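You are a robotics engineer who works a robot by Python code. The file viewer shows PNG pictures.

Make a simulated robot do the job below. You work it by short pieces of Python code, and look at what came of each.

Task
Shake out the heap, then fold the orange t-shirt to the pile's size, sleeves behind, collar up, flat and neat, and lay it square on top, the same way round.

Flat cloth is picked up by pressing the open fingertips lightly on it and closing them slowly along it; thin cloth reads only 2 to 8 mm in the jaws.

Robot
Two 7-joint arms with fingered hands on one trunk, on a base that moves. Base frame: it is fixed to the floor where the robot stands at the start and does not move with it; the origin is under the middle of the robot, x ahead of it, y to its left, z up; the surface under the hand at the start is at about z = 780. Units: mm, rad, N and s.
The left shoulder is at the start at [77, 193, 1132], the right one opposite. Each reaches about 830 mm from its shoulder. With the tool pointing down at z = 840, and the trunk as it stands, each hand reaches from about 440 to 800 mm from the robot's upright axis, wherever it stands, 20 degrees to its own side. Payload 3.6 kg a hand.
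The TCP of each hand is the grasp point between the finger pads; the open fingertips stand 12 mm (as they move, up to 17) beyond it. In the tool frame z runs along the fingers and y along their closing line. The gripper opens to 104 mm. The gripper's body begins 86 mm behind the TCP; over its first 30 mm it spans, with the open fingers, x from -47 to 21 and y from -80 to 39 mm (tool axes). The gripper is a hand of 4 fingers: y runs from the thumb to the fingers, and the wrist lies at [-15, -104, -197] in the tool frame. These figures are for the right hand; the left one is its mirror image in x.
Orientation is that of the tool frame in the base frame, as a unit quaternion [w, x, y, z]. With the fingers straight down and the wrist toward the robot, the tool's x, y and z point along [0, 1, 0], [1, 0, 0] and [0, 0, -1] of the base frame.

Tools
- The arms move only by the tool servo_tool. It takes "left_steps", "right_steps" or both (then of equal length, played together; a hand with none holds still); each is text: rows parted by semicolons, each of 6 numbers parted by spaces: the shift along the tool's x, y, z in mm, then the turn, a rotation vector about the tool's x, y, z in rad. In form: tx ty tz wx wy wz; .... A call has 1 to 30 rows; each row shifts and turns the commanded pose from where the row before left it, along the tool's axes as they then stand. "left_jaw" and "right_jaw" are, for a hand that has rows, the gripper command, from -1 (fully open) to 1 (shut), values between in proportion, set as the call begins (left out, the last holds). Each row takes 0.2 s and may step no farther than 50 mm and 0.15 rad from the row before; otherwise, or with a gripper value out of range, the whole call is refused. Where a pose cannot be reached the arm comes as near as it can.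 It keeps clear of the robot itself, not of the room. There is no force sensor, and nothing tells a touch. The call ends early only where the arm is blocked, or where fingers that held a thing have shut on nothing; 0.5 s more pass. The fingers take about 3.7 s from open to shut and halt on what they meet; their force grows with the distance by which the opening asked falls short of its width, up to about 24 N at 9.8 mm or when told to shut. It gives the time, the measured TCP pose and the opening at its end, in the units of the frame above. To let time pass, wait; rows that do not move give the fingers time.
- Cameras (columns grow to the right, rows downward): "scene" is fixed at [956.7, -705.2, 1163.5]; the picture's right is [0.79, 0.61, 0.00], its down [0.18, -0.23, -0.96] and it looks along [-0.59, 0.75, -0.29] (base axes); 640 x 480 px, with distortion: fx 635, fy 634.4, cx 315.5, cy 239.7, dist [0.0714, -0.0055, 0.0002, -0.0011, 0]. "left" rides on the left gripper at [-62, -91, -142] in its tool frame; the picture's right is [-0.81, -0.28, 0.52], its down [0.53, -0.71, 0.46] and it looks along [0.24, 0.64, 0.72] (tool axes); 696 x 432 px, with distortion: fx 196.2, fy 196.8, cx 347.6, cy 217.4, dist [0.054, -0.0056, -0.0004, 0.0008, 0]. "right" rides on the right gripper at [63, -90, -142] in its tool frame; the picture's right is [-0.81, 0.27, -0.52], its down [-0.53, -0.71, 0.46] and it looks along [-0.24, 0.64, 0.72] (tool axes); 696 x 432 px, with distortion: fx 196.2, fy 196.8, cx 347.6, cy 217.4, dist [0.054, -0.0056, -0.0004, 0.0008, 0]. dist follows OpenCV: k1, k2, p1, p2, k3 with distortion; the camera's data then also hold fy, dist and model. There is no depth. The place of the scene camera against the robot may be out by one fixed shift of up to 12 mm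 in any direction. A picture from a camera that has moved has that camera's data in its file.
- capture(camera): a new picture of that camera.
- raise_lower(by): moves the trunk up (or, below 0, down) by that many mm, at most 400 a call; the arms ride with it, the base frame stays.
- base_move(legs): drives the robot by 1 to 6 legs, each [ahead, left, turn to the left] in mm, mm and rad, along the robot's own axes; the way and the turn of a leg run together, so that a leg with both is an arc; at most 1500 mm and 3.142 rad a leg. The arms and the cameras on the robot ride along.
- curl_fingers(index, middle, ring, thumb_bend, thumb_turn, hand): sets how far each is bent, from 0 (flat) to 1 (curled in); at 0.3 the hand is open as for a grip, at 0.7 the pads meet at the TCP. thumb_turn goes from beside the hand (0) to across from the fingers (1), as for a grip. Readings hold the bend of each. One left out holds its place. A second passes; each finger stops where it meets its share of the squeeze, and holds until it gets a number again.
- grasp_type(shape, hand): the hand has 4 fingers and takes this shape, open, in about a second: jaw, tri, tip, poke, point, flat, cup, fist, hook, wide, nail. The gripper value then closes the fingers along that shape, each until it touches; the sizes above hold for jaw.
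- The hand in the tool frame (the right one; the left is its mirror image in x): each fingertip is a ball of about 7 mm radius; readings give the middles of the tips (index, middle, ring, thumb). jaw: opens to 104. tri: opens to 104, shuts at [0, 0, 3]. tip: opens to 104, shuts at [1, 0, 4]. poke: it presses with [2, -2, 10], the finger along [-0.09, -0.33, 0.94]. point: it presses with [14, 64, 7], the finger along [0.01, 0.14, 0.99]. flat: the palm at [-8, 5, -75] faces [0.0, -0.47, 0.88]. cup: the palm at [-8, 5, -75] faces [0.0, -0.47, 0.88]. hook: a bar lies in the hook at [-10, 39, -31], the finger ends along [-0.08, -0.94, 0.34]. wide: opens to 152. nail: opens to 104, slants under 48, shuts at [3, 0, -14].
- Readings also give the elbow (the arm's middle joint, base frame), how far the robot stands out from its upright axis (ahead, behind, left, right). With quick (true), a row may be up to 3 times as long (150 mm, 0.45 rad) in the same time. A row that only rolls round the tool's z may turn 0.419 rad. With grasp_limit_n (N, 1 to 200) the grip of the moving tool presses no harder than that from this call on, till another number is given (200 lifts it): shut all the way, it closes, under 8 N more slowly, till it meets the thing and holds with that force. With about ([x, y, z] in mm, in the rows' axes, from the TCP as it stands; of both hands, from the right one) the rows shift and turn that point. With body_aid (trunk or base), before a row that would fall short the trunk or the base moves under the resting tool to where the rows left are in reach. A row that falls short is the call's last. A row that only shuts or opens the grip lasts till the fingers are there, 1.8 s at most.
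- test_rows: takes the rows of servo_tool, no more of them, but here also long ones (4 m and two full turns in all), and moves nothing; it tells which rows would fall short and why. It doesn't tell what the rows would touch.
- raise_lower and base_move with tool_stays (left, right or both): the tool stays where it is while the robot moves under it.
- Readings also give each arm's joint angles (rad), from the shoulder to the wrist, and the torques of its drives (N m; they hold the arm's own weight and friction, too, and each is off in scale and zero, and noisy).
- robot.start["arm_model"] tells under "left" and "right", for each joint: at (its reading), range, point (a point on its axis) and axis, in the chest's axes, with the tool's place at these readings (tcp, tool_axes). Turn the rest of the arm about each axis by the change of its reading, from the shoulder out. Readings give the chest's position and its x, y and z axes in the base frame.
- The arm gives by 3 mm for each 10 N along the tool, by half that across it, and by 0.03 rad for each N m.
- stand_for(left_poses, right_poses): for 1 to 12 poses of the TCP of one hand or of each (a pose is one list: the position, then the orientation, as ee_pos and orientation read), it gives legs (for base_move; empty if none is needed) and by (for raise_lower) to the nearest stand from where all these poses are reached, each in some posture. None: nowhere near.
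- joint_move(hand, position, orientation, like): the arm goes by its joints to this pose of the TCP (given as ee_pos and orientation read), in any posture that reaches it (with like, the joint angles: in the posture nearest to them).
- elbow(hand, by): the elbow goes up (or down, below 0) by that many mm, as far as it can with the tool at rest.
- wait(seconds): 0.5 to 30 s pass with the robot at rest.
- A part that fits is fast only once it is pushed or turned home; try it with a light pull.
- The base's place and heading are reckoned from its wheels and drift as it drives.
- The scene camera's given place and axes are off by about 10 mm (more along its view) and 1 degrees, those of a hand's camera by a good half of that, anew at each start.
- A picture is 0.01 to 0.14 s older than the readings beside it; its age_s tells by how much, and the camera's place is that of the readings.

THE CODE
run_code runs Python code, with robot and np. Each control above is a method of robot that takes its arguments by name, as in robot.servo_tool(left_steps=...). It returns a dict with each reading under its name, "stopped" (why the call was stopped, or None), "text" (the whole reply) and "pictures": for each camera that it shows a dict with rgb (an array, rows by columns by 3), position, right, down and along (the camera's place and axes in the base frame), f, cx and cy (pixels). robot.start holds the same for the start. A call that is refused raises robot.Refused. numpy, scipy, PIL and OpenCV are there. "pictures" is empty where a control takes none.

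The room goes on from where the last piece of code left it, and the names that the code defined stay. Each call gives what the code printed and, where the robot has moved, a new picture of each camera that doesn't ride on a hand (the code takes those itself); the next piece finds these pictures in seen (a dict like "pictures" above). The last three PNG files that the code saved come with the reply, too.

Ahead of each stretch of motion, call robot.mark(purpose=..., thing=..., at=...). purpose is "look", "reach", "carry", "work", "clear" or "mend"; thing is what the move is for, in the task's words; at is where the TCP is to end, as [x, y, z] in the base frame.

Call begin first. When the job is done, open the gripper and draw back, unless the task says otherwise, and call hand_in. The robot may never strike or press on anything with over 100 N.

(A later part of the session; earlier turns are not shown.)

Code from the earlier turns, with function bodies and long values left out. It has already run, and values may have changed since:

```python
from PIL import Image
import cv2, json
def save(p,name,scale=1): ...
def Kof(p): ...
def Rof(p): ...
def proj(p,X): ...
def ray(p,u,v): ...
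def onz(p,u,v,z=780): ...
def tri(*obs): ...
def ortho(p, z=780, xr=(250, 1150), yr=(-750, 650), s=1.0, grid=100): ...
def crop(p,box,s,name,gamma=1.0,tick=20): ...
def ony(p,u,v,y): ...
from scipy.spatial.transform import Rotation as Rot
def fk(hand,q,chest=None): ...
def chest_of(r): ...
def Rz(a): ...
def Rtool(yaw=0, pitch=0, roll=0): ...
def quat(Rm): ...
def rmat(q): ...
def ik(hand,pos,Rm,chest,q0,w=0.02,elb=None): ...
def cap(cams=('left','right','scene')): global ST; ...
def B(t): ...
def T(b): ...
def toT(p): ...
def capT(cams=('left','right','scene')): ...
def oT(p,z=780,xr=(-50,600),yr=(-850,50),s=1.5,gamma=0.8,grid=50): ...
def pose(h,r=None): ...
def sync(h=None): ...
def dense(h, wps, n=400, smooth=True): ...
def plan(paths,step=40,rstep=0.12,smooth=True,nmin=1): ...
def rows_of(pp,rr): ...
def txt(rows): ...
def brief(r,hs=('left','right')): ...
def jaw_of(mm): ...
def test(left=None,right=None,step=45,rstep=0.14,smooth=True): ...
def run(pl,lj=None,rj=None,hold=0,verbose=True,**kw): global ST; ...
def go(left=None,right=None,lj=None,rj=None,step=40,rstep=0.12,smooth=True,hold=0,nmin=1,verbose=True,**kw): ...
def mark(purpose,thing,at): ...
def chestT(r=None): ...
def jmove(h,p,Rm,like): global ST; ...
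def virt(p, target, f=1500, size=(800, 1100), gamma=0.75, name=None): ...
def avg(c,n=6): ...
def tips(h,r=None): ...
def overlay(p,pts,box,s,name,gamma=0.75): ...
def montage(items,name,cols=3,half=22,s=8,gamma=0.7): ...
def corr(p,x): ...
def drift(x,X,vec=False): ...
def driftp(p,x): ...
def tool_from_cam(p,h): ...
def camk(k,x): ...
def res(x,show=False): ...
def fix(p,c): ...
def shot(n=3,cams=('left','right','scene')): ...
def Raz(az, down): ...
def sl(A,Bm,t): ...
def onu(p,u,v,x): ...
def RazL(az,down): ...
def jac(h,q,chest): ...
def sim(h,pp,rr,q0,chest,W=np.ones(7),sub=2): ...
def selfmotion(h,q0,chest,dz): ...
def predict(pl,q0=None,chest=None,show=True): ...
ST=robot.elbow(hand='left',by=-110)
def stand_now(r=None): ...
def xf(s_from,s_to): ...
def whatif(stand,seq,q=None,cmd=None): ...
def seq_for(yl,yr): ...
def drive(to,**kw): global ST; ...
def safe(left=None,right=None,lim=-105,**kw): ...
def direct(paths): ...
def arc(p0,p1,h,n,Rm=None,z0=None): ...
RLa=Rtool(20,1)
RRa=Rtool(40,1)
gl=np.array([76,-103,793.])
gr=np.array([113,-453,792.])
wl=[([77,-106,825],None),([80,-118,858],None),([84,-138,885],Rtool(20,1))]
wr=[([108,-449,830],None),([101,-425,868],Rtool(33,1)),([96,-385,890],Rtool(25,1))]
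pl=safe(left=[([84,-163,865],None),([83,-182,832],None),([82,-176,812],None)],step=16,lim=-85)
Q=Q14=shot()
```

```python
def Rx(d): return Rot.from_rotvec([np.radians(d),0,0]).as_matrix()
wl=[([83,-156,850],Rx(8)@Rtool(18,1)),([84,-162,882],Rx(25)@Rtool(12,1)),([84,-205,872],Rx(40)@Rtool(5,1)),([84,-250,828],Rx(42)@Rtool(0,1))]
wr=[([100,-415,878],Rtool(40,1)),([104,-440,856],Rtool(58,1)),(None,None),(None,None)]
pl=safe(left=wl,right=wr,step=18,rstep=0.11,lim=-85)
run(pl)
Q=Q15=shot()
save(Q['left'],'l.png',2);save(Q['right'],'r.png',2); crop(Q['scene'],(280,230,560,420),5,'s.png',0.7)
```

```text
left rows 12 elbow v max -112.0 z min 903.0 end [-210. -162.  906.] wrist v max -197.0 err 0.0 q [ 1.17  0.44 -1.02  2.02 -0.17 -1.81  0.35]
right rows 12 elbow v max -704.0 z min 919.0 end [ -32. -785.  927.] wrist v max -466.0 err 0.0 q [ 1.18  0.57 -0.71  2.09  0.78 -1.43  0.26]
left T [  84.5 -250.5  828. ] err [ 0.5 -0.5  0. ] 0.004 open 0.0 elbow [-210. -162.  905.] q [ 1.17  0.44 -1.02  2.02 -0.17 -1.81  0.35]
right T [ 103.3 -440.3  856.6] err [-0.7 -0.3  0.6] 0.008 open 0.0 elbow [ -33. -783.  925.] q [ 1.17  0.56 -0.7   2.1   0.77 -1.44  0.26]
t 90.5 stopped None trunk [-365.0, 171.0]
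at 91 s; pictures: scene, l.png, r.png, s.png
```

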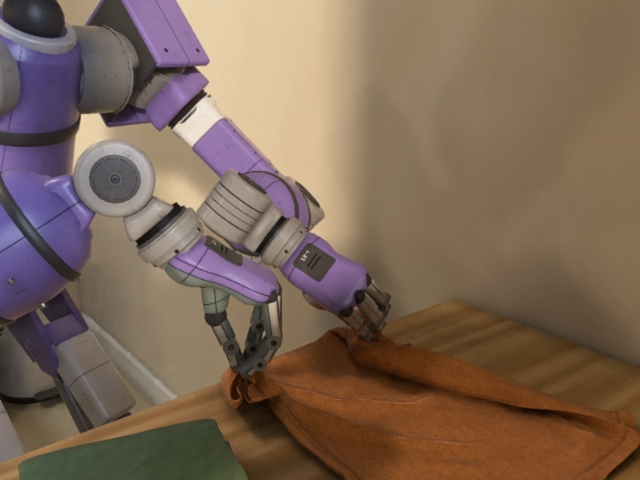

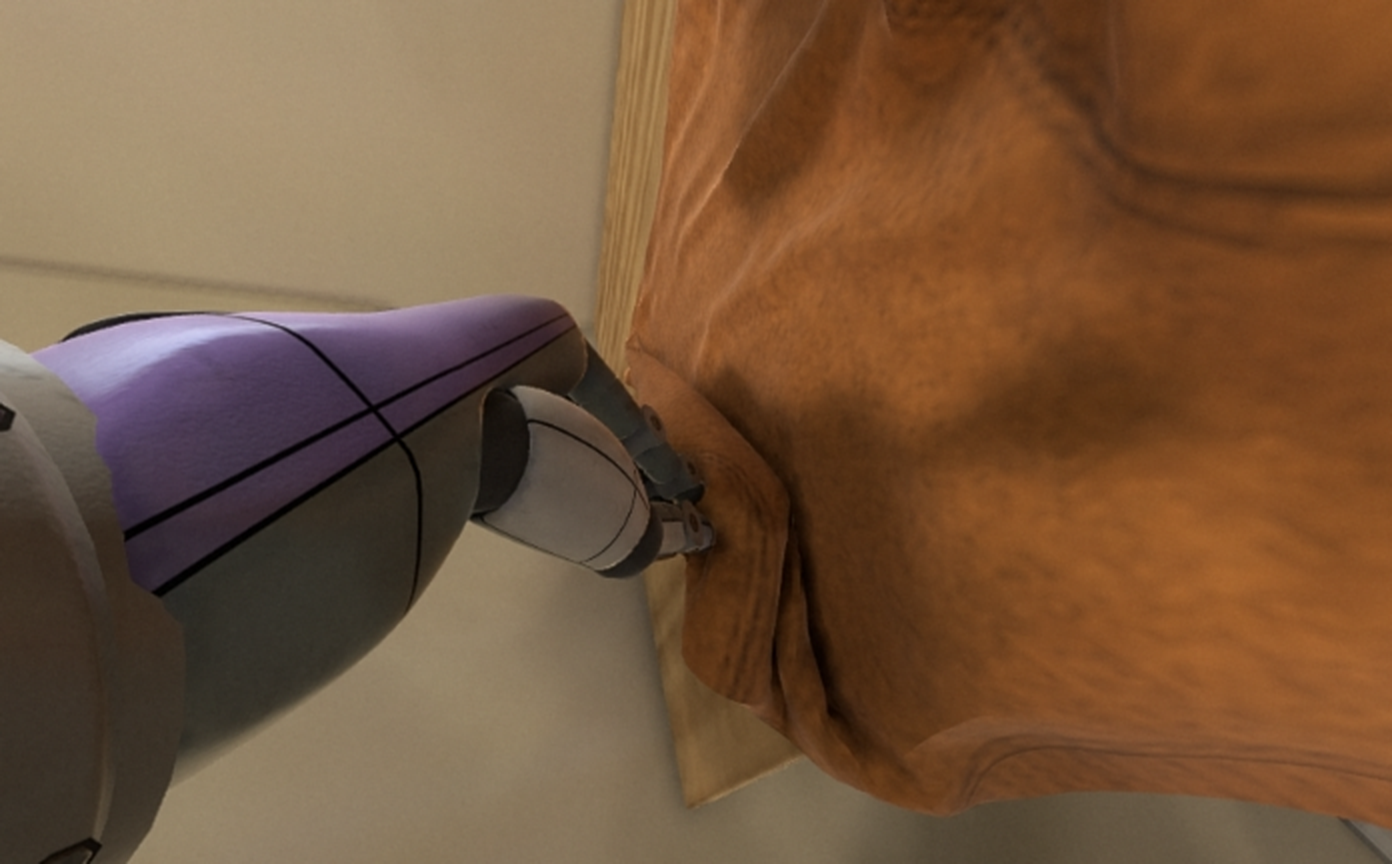

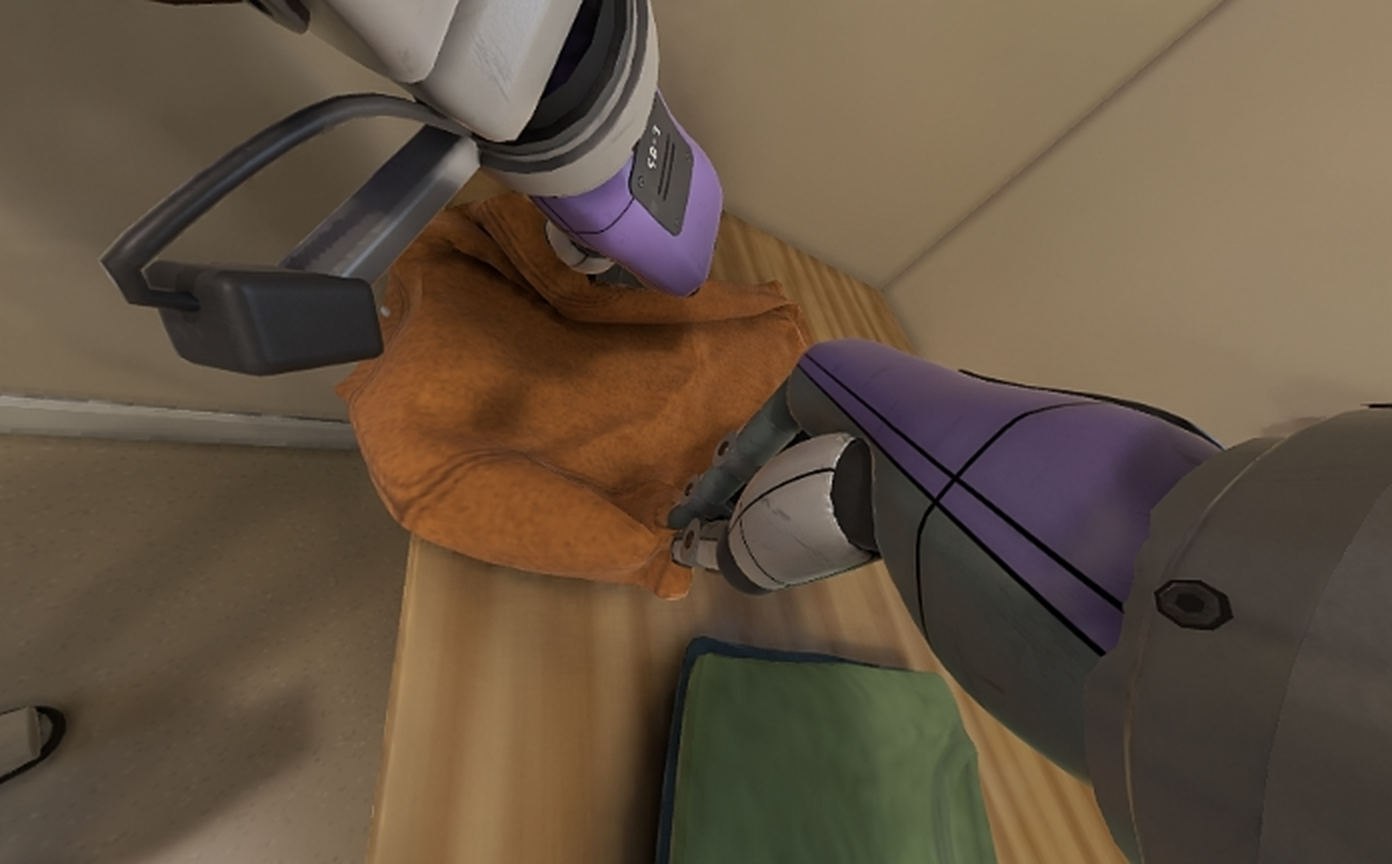

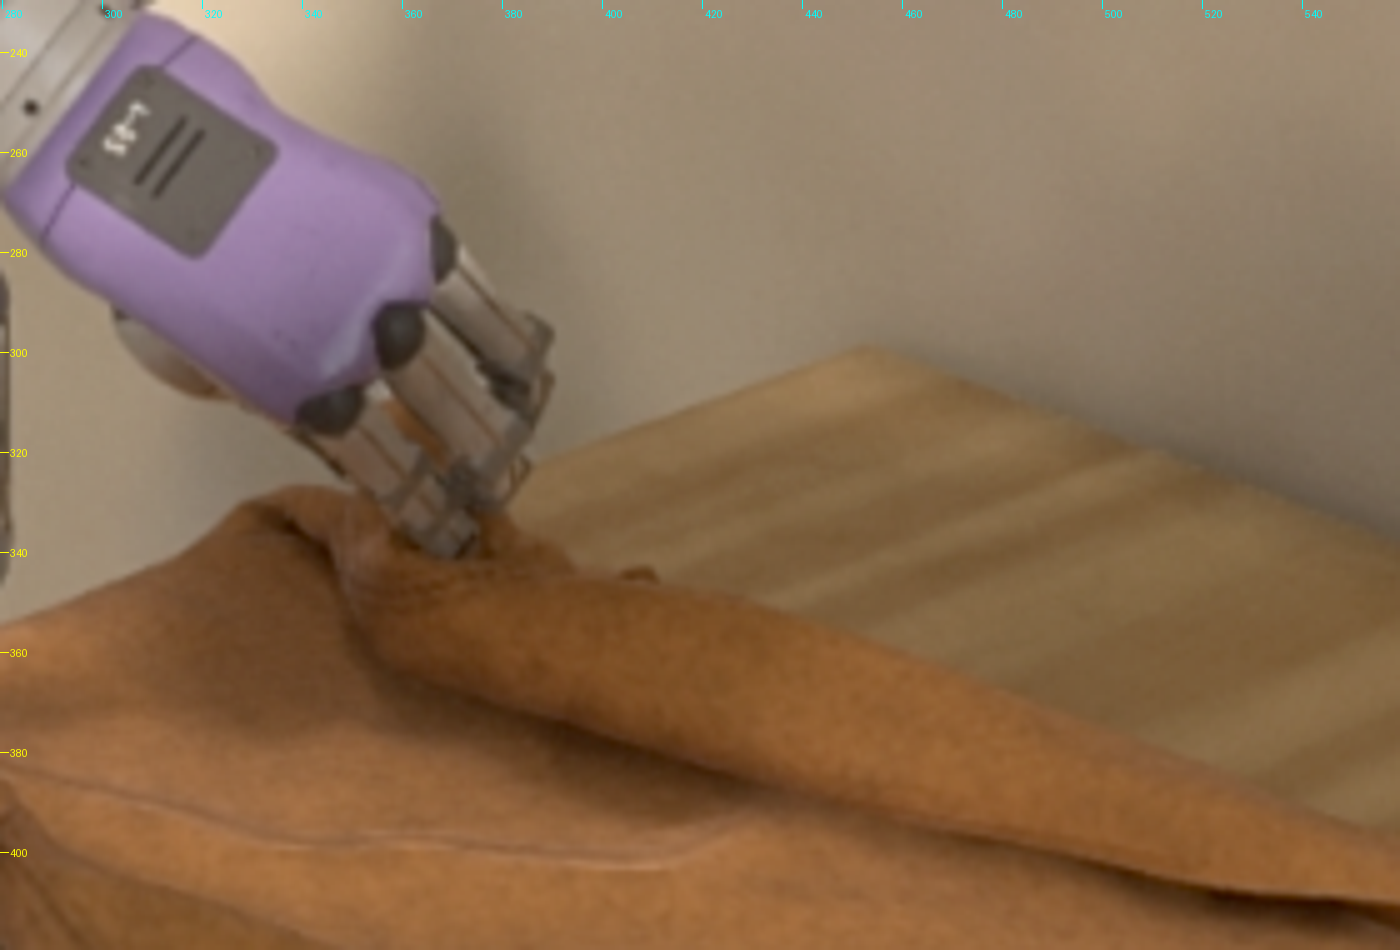

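```python
go(left=[([84,-253,822],None)],lj=30,nmin=2,hold=3,verbose=False)
pl=safe(left=[([84,-262,850],Rx(35)@Rtool(3,1)),([88,-215,885],Rx(15)@Rtool(8,1)),([90,-135,880],Rtool(12,1))],step=30,lim=-85)
run(pl)
Q=Q16=shot()
oT(Q['left'],795,(-50,420),(-400,0),2.5,grid=50,gamma=0.7).save('a.png')
save(Q['right'],'r.png',2)
```

```text
left rows 7 elbow v max -112.0 z min 905.0 end [-260. -112.  919.] wrist v max -143.0 err 0.0 q [ 1.05  0.61 -0.24  1.95  0.58 -1.59  0.34]
left T [  89.7 -135.4  880.4] err [-0.3 -0.4  0.4] 0.006 open 29.5 elbow [-261. -110.  919.] q [ 1.05  0.61 -0.24  1.95  0.59 -1.59  0.34]
t 93.7 stopped None trunk [-365.0, 171.0]
at 94 s; pictures: scene, a.png, r.png
```

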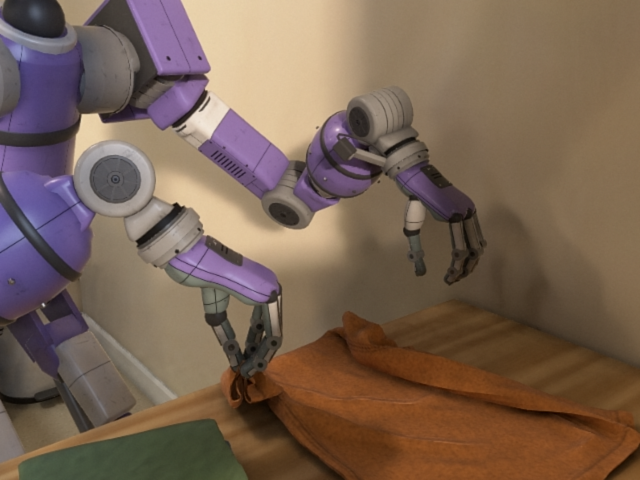

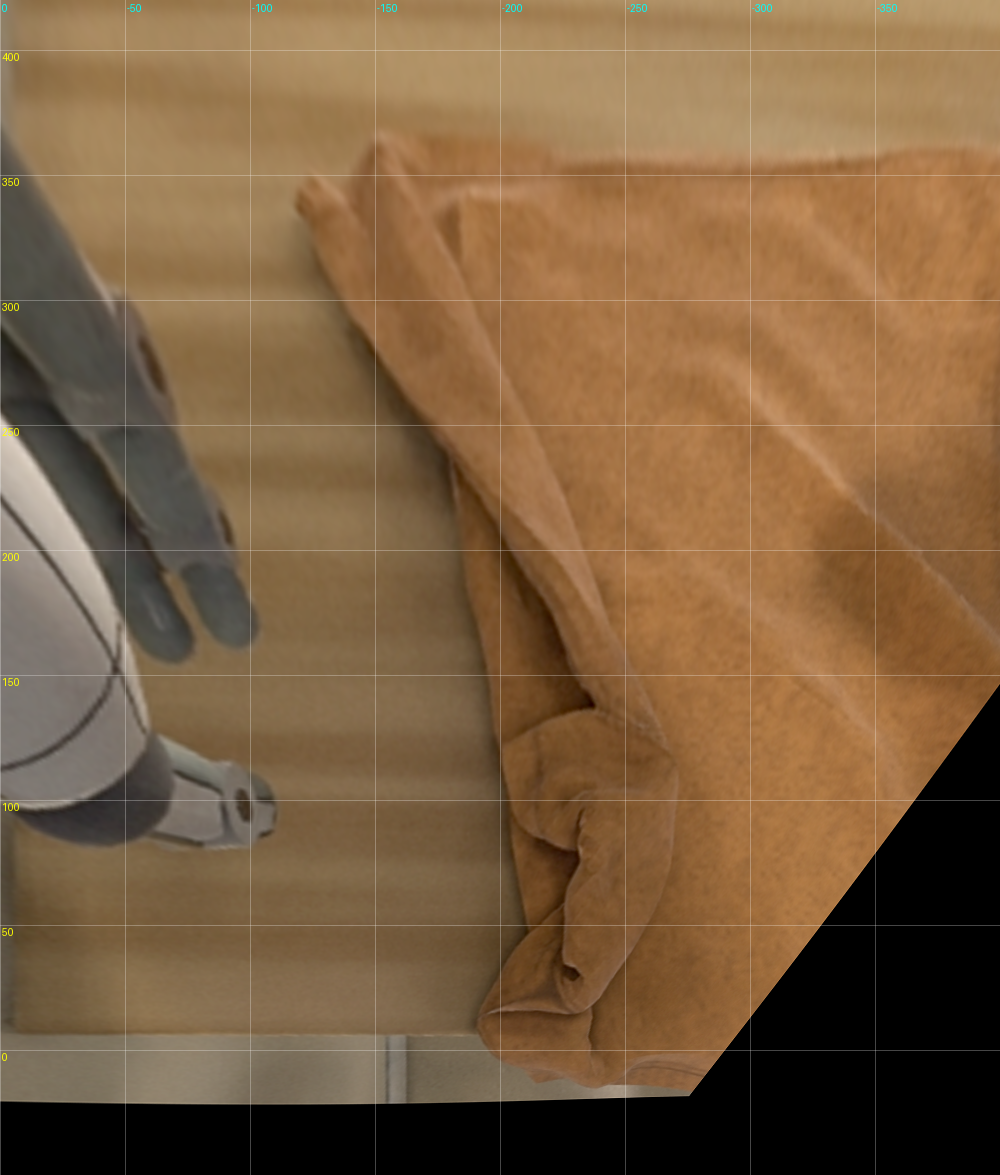

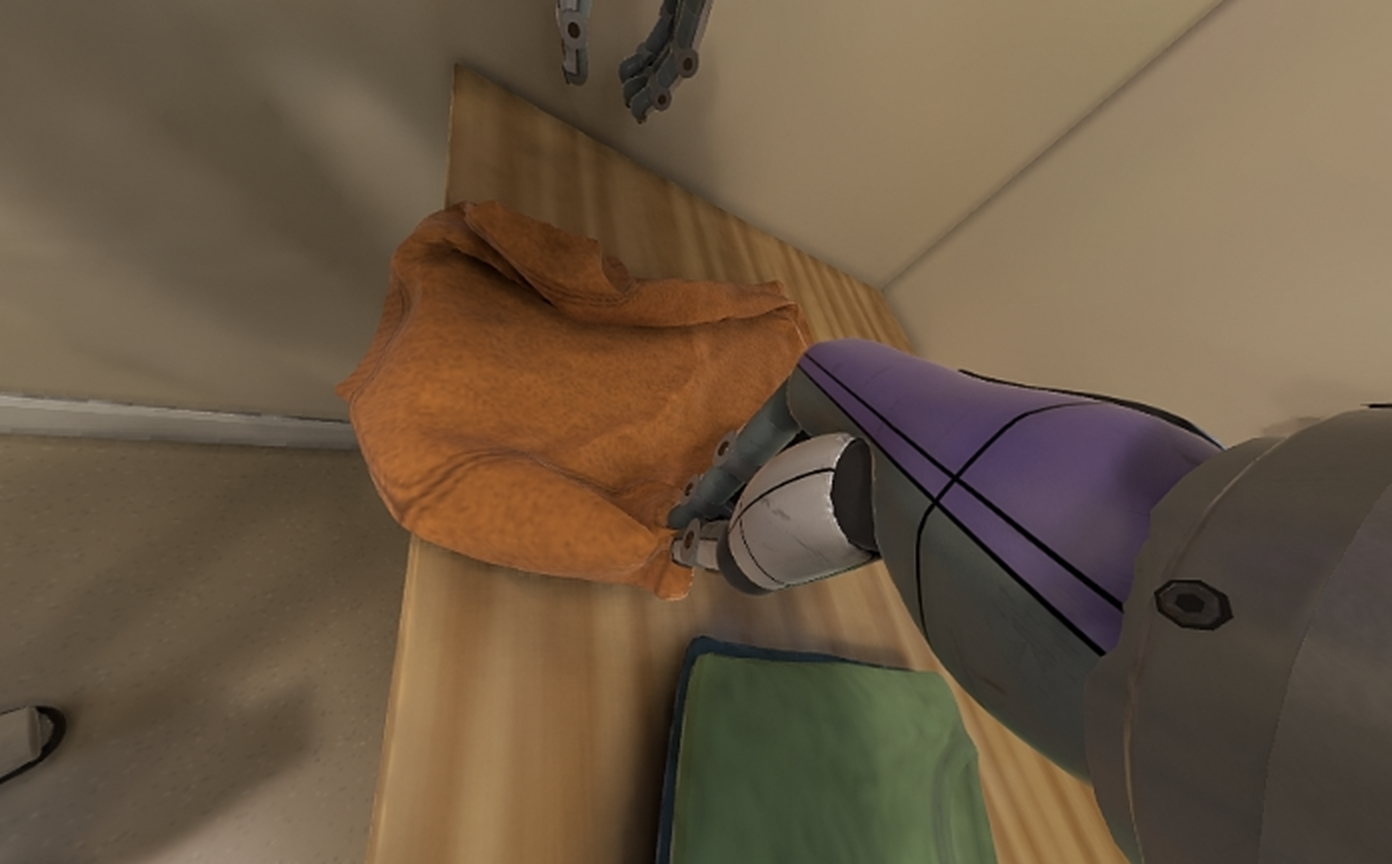

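```python
Q=Q16=shot(8)
def enh(im,clip=3):
    a=cv2.cvtColor(np.array(im),cv2.COLOR_RGB2LAB); a[...,0]=cv2.createCLAHE(clip,(3,3)).apply(a[...,0]); return Image.fromarray(cv2.cvtColor(a,cv2.COLOR_LAB2RGB))
enh(oT(Q['left'],805,(-30,170),(-300,-160),6,grid=20,gamma=0.7)).save('a.png')
enh(crop(Q['scene'],(300,290,440,400),9,'s.png',0.7)).save('s.png')
enh(crop(Q['right'],(190,85,340,180),9,'r.png',0.7)).save('r.png')
```

```text
at 94 s; pictures: a.png, s.png, r.png
```

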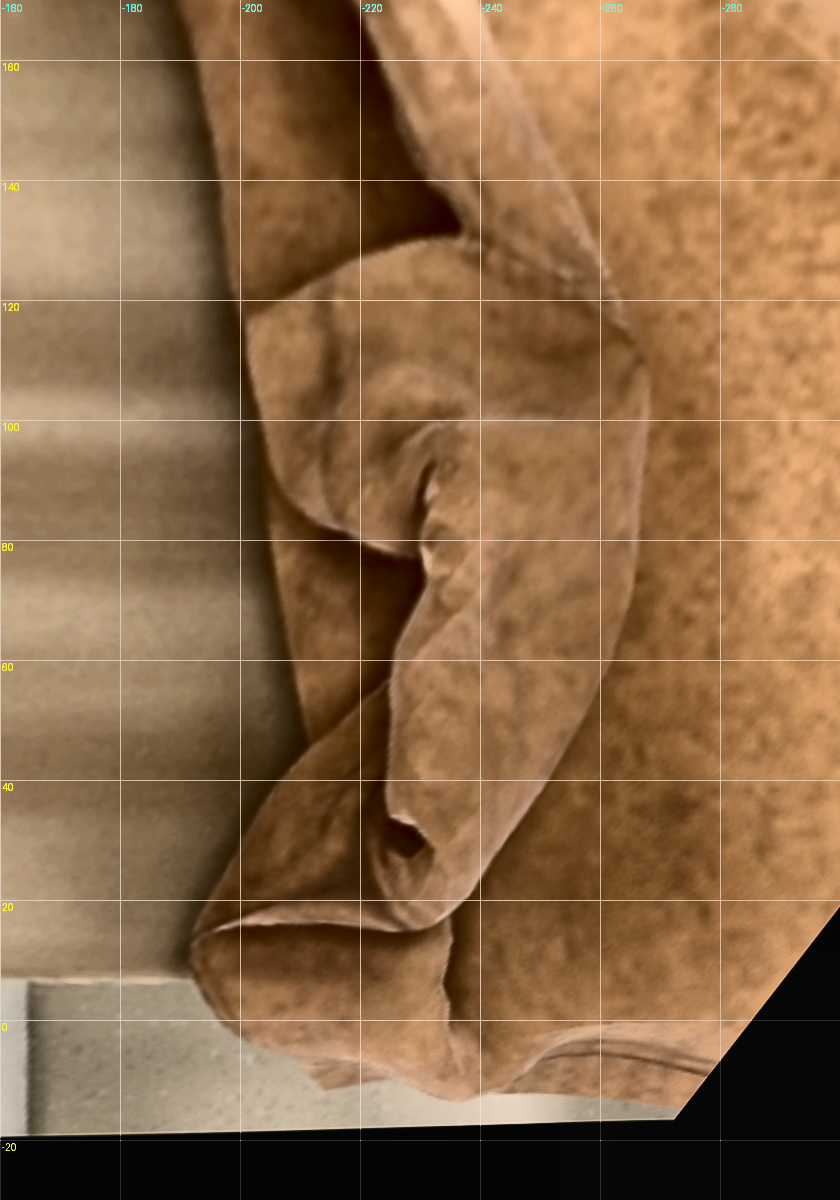

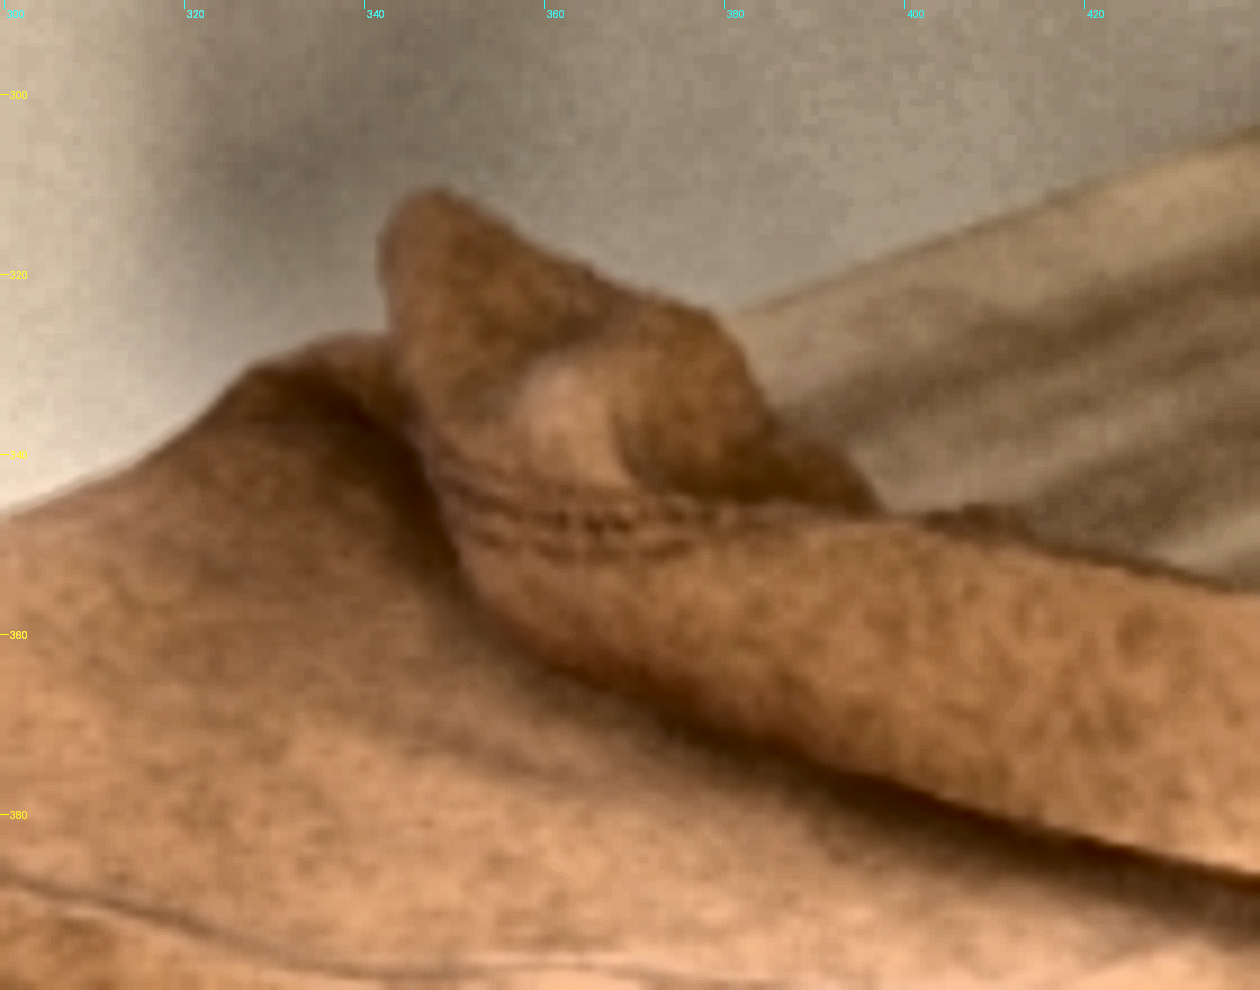

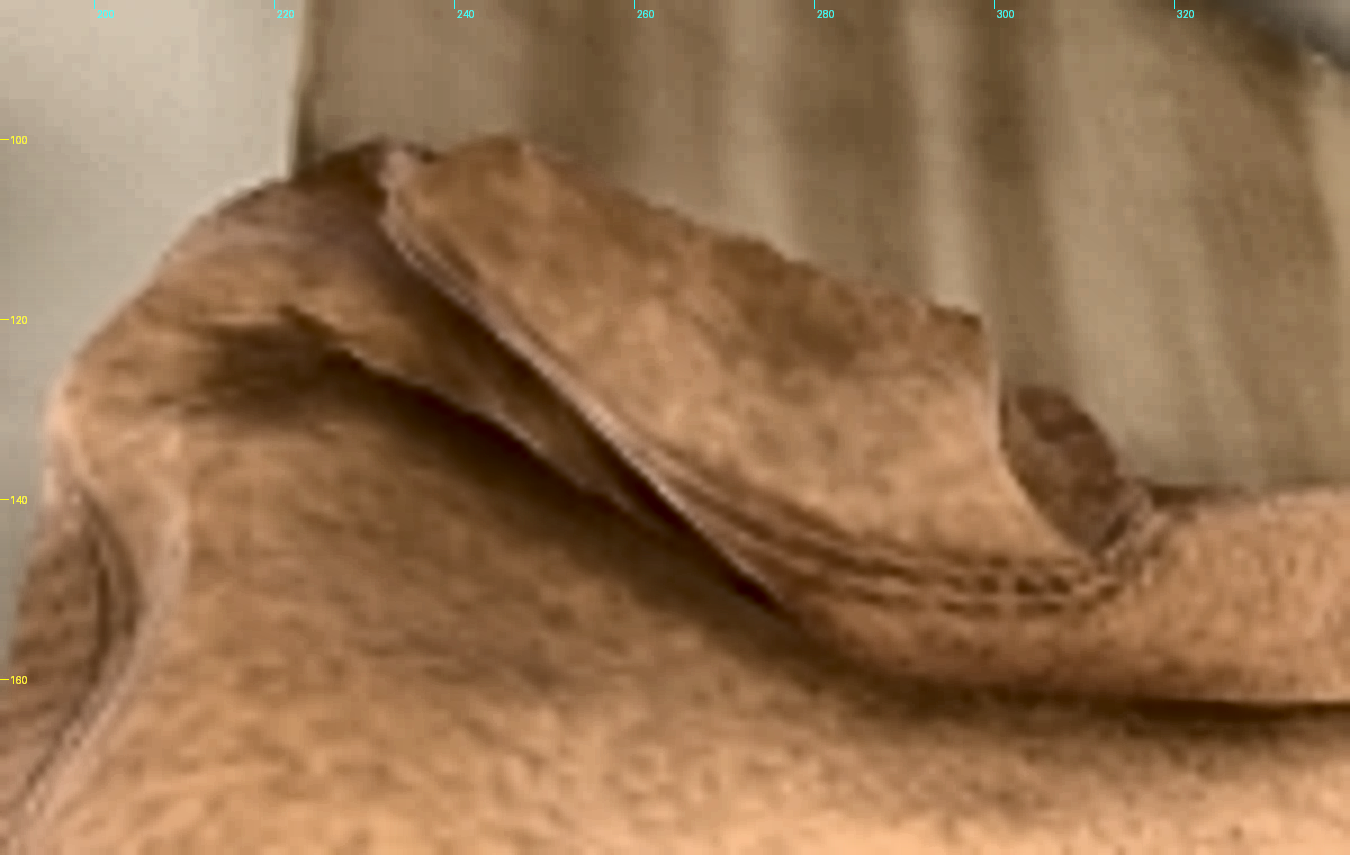

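```python
def pl_(X): return proj(Q['left'],np.array(X,float))
print('corner',tri((Q['left'],*pl_([116,-202,805])),(Q['right'],317,139),(Q['scene'],410,346)))
print('ridge',tri((Q['left'],*pl_([88,-209,805])),(Q['right'],305,128),(Q['scene'],388,338)))
print('hinge far',tri((Q['left'],*pl_([98,-232,805])),(Q['right'],298,120),(Q['scene'],378,324)))
print('hinge near',tri((Q['left'],*pl_([33,-226,805])),(Q['right'],246,100),(Q['scene'],348,311)))
print('armpit',tri((Q['left'],*pl_([130,-237,805])),(Q['right'],317,141)))
for z in [795,805,815,825]: print(z,onz(Q['left'],*pl_([88,-209,805]),z).round(),onz(Q['right'],305,128,z).round(),onz(Q['scene'],388,338,z).round())
enh(crop(Q['left'],(370,230,520,400),7,'l.png',0.7)).save('l.png')
```

```text
corner (array([ 123.4, -208.8,  802. ]), [8.8, 11.6, 6.6])
ridge (array([  94.7, -215.6,  810. ]), [10.3, 12.1, 5.4])
hinge far (array([  87. , -231.1,  830.4]), [2.2, 1.5, 2.2])
hinge near (array([  27.5, -226.9,  826.6]), [4.7, 1.8, 3.4])
armpit (array([ 125.1, -236. ,  811.3]), [1.2, 1.2])
795 [  91. -209.  795.] [ 116. -194.  795.] [  68. -196.  795.]
805 [  88. -209.  805.] [ 110. -208.  805.] [  83. -211.  805.]
815 [  84. -209.  815.] [ 105. -222.  815.] [  98. -226.  815.]
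825 [  81. -209.  825.] [  99. -237.  825.] [ 112. -241.  825.]
at 94 s; pictures: l.png
```

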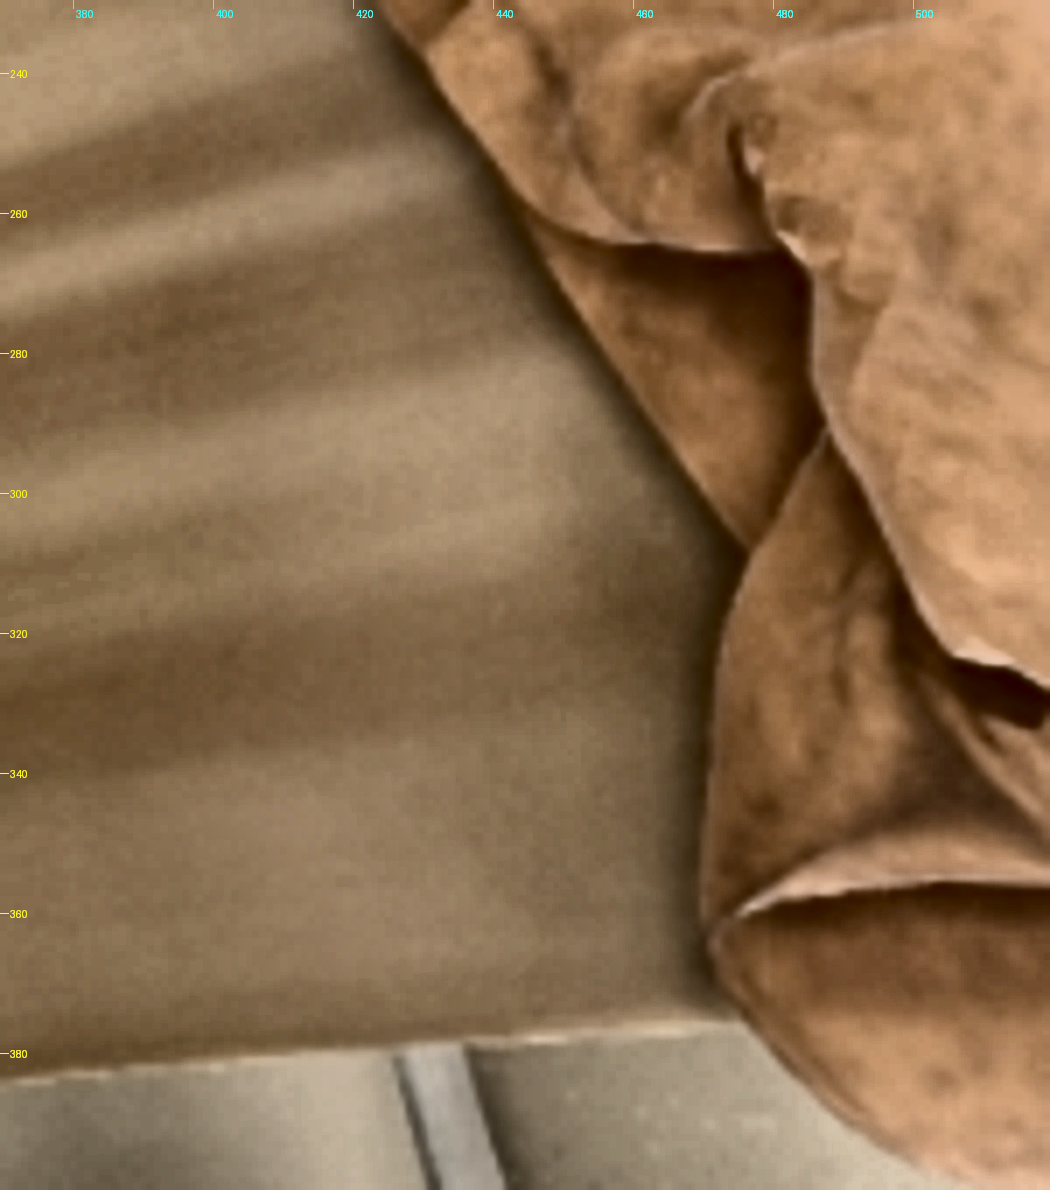

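```python
RLa=Rtool(5,1)
mark('mend','orange t-shirt, left cuff',[87,-207,806])
pl=safe(left=[([87,-195,845],RLa),([87,-206,820],RLa),([87,-207,806],RLa)],step=24,lim=-85)
run(pl,lj=32)
go(left=[(None,None)],lj=0)
print(ST['left_fingertips'])
pl=safe(left=[([90,-190,828],RLa),([100,-140,840],Rtool(10,1))],step=16,lim=-85)
run(pl)
Q=Q17=shot()
save(Q['left'],'l.png',2)
save(Q['right'],'r.png',2)
```

```text
left rows 5 elbow v max -118.0 z min 886.0 end [-280. -142.  886.] wrist v max -163.0 err 0.0 q [ 0.91  0.53 -0.37  1.98  0.47 -1.44  0.34]
left T [  86.5 -207.8  805.7] err [-0.5 -0.8 -0.3] 0.003 open 31.7 elbow [-280. -143.  885.] q [ 0.9   0.53 -0.37  1.98  0.46 -1.44  0.34]
t 95.1 stopped None trunk [-365.0, 171.0]
left T [  86.7 -207.6  806.2] err [-0.3 -0.6  0.2] 0.003 open 0.0 elbow [-281. -142.  885.] q [ 0.91  0.53 -0.37  1.98  0.46 -1.44  0.34]
t 96.9 stopped None trunk [-365.0, 171.0]
[[-6.6, 3.8, 3.4], [11.8, 1.1, 5.2], [26.5, 0.5, 1.4], [0.8, -6.5, 4.3]]
left rows 6 elbow v max -119.0 z min 891.0 end [-268. -119.  908.] wrist v max -144.0 err 0.0 q [ 1.    0.59 -0.28  1.88  0.56 -1.47  0.3 ]
left T [ 100.1 -140.2  840.5] err [ 0.1 -0.2  0.5] 0.003 open 0.0 elbow [-267. -119.  909.] q [ 1.    0.59 -0.27  1.87  0.56 -1.47  0.3 ]
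t 98.8 stopped None trunk [-365.0, 171.0]
at 100 s; pictures: scene, l.png, r.png
```

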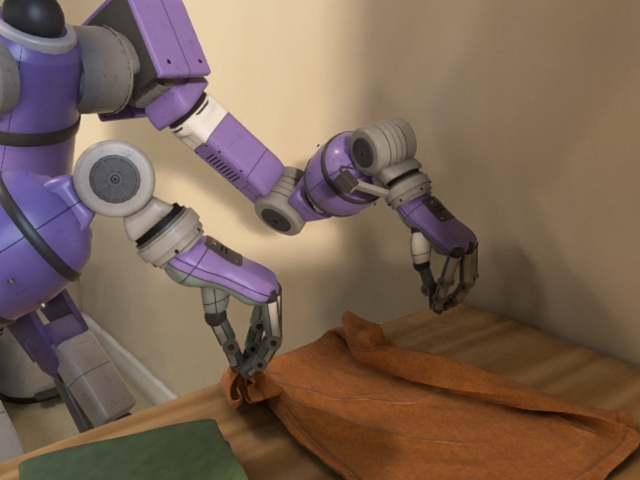

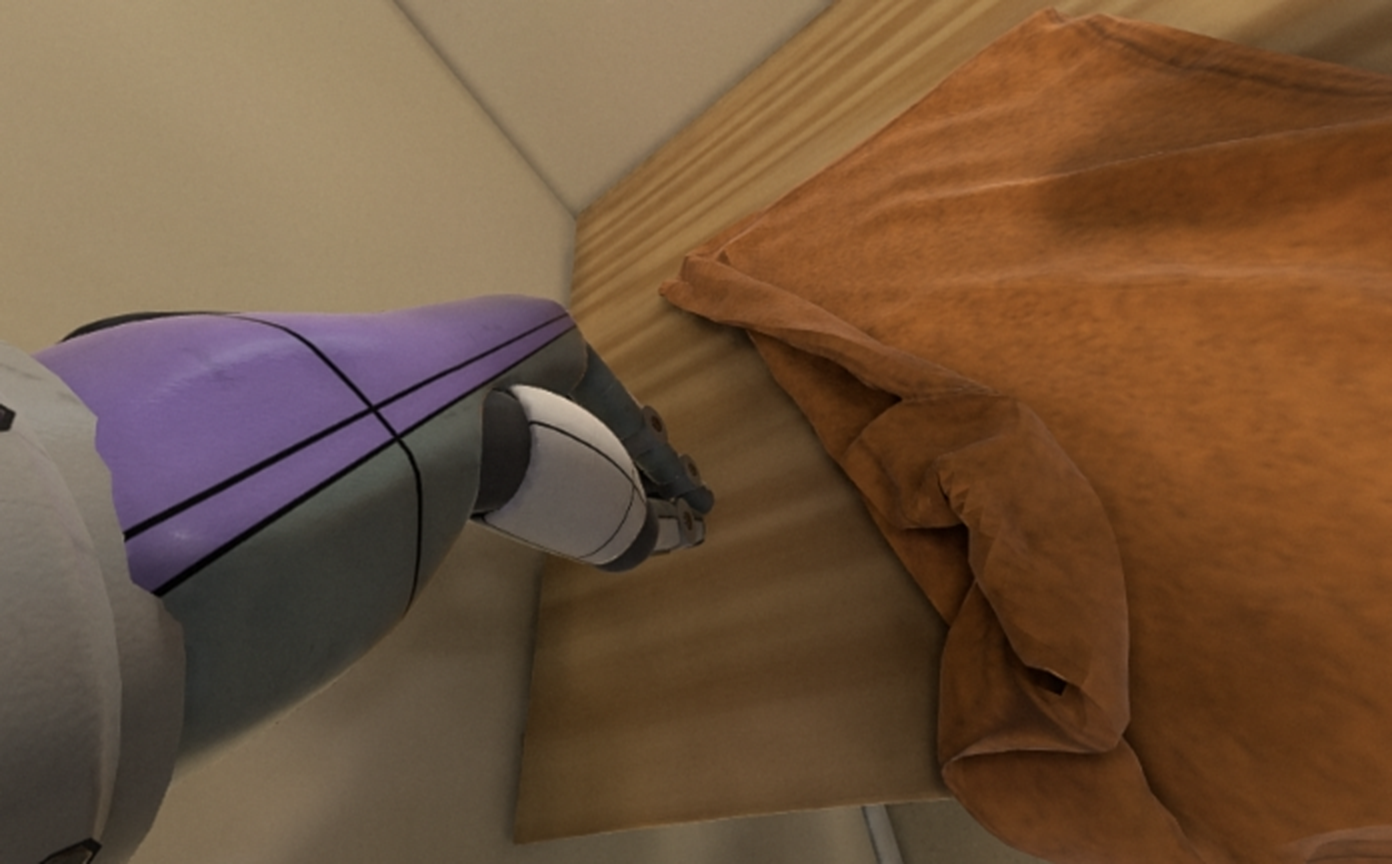

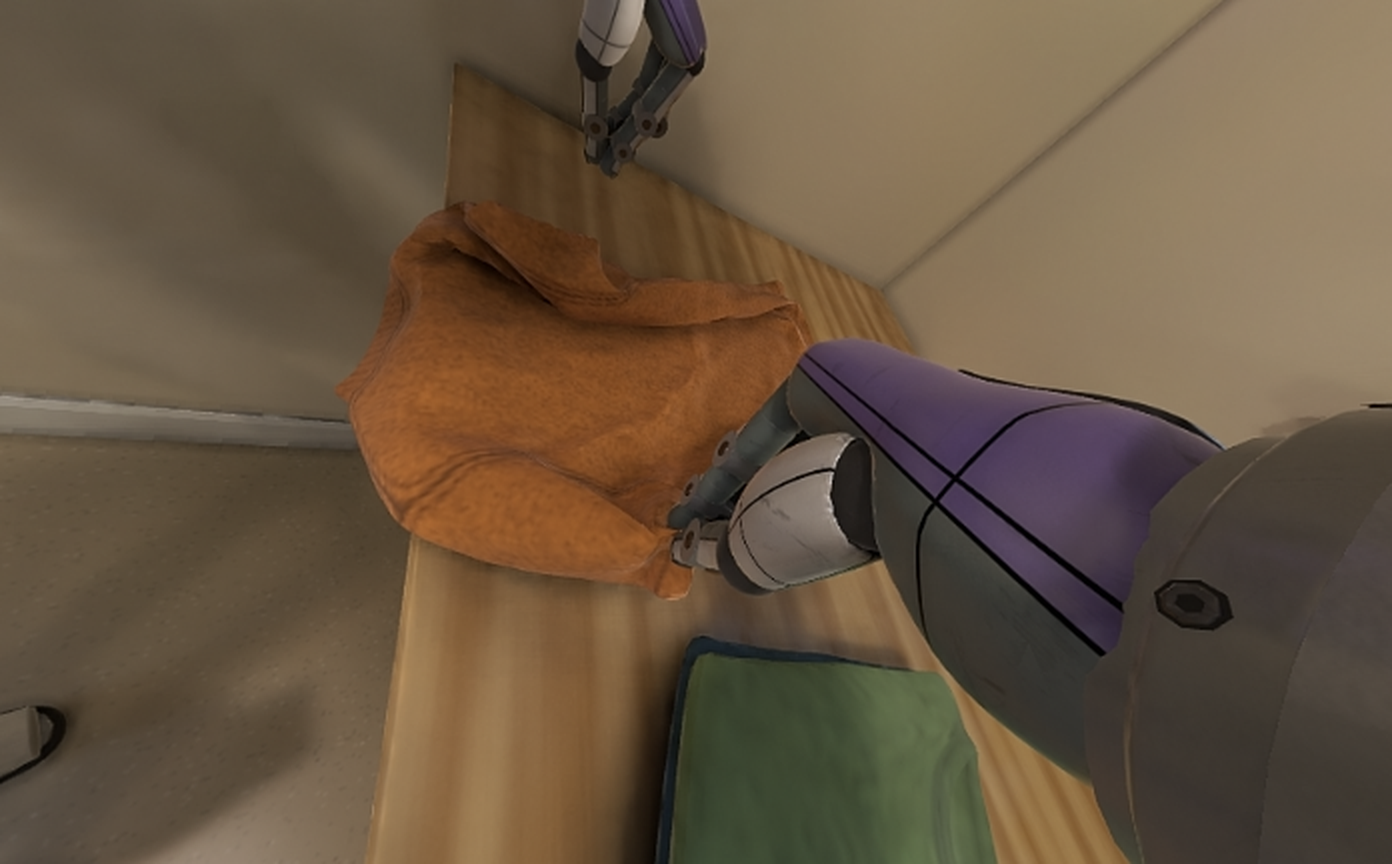

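```python
enh(oT(Q['left'],800,(-30,170),(-300,-160),6,grid=20,gamma=0.7),2).save('a.png')
```

```text
at 100 s; pictures: a.png
```

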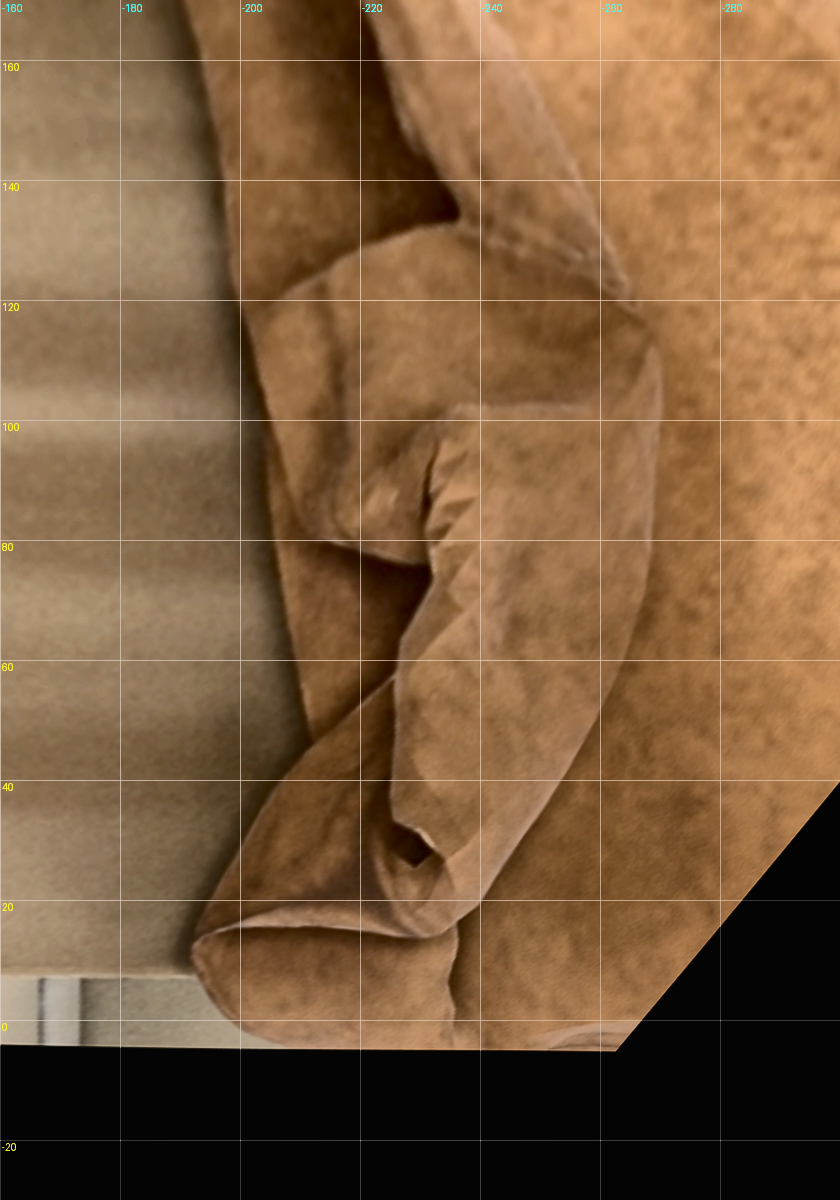

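```python
pl=safe(left=[([99,-195,832],RLa),([99,-212,815],RLa),([99,-213,794],RLa)],step=20,lim=-85)
run(pl,lj=22)
go(left=[(None,None)],lj=0)
print(ST['left_fingertips'])
pl=safe(left=[([100,-205,815],RLa),([102,-180,832],RLa)],step=16,lim=-85)
run(pl)
Q=Q18=shot()
save(Q['left'],'l.png',2)
save(Q['right'],'r.png',2)
```

```text
left rows 6 elbow v max -125.0 z min 883.0 end [-273. -150.  883.] wrist v max -160.0 err 0.0 q [ 0.92  0.5  -0.4   1.92  0.44 -1.4   0.34]
left T [  99.  -213.2  795.8] err [ 0.  -0.2  1.8] 0.004 open 23.0 elbow [-272. -150.  883.] q [ 0.92  0.5  -0.4   1.92  0.43 -1.41  0.34]
t 103.4 stopped None trunk [-365.0, 171.0]
left T [  99.4 -213.   796. ] err [ 0.4 -0.   2. ] 0.005 open 0.0 elbow [-272. -150.  883.] q [ 0.92  0.5  -0.4   1.92  0.43 -1.41  0.34]
t 105.4 stopped None trunk [-365.0, 171.0]
[[-7.8, 4.0, 4.7], [10.0, -1.2, 3.8], [28.3, 0.0, 0.3], [1.6, -4.7, 2.5]]
left rows 4 elbow v max -130.0 z min 887.0 end [-263. -130.  901.] wrist v max -174.0 err 0.0 q [ 0.99  0.55 -0.33  1.91  0.54 -1.47  0.29]
left T [ 101.7 -180.4  832. ] err [-0.3 -0.4 -0. ] 0.003 open 0.0 elbow [-263. -131.  900.] q [ 0.99  0.55 -0.33  1.92  0.54 -1.47  0.29]
t 106.7 stopped None trunk [-365.0, 171.0]
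at 107 s; pictures: scene, l.png, r.png
```

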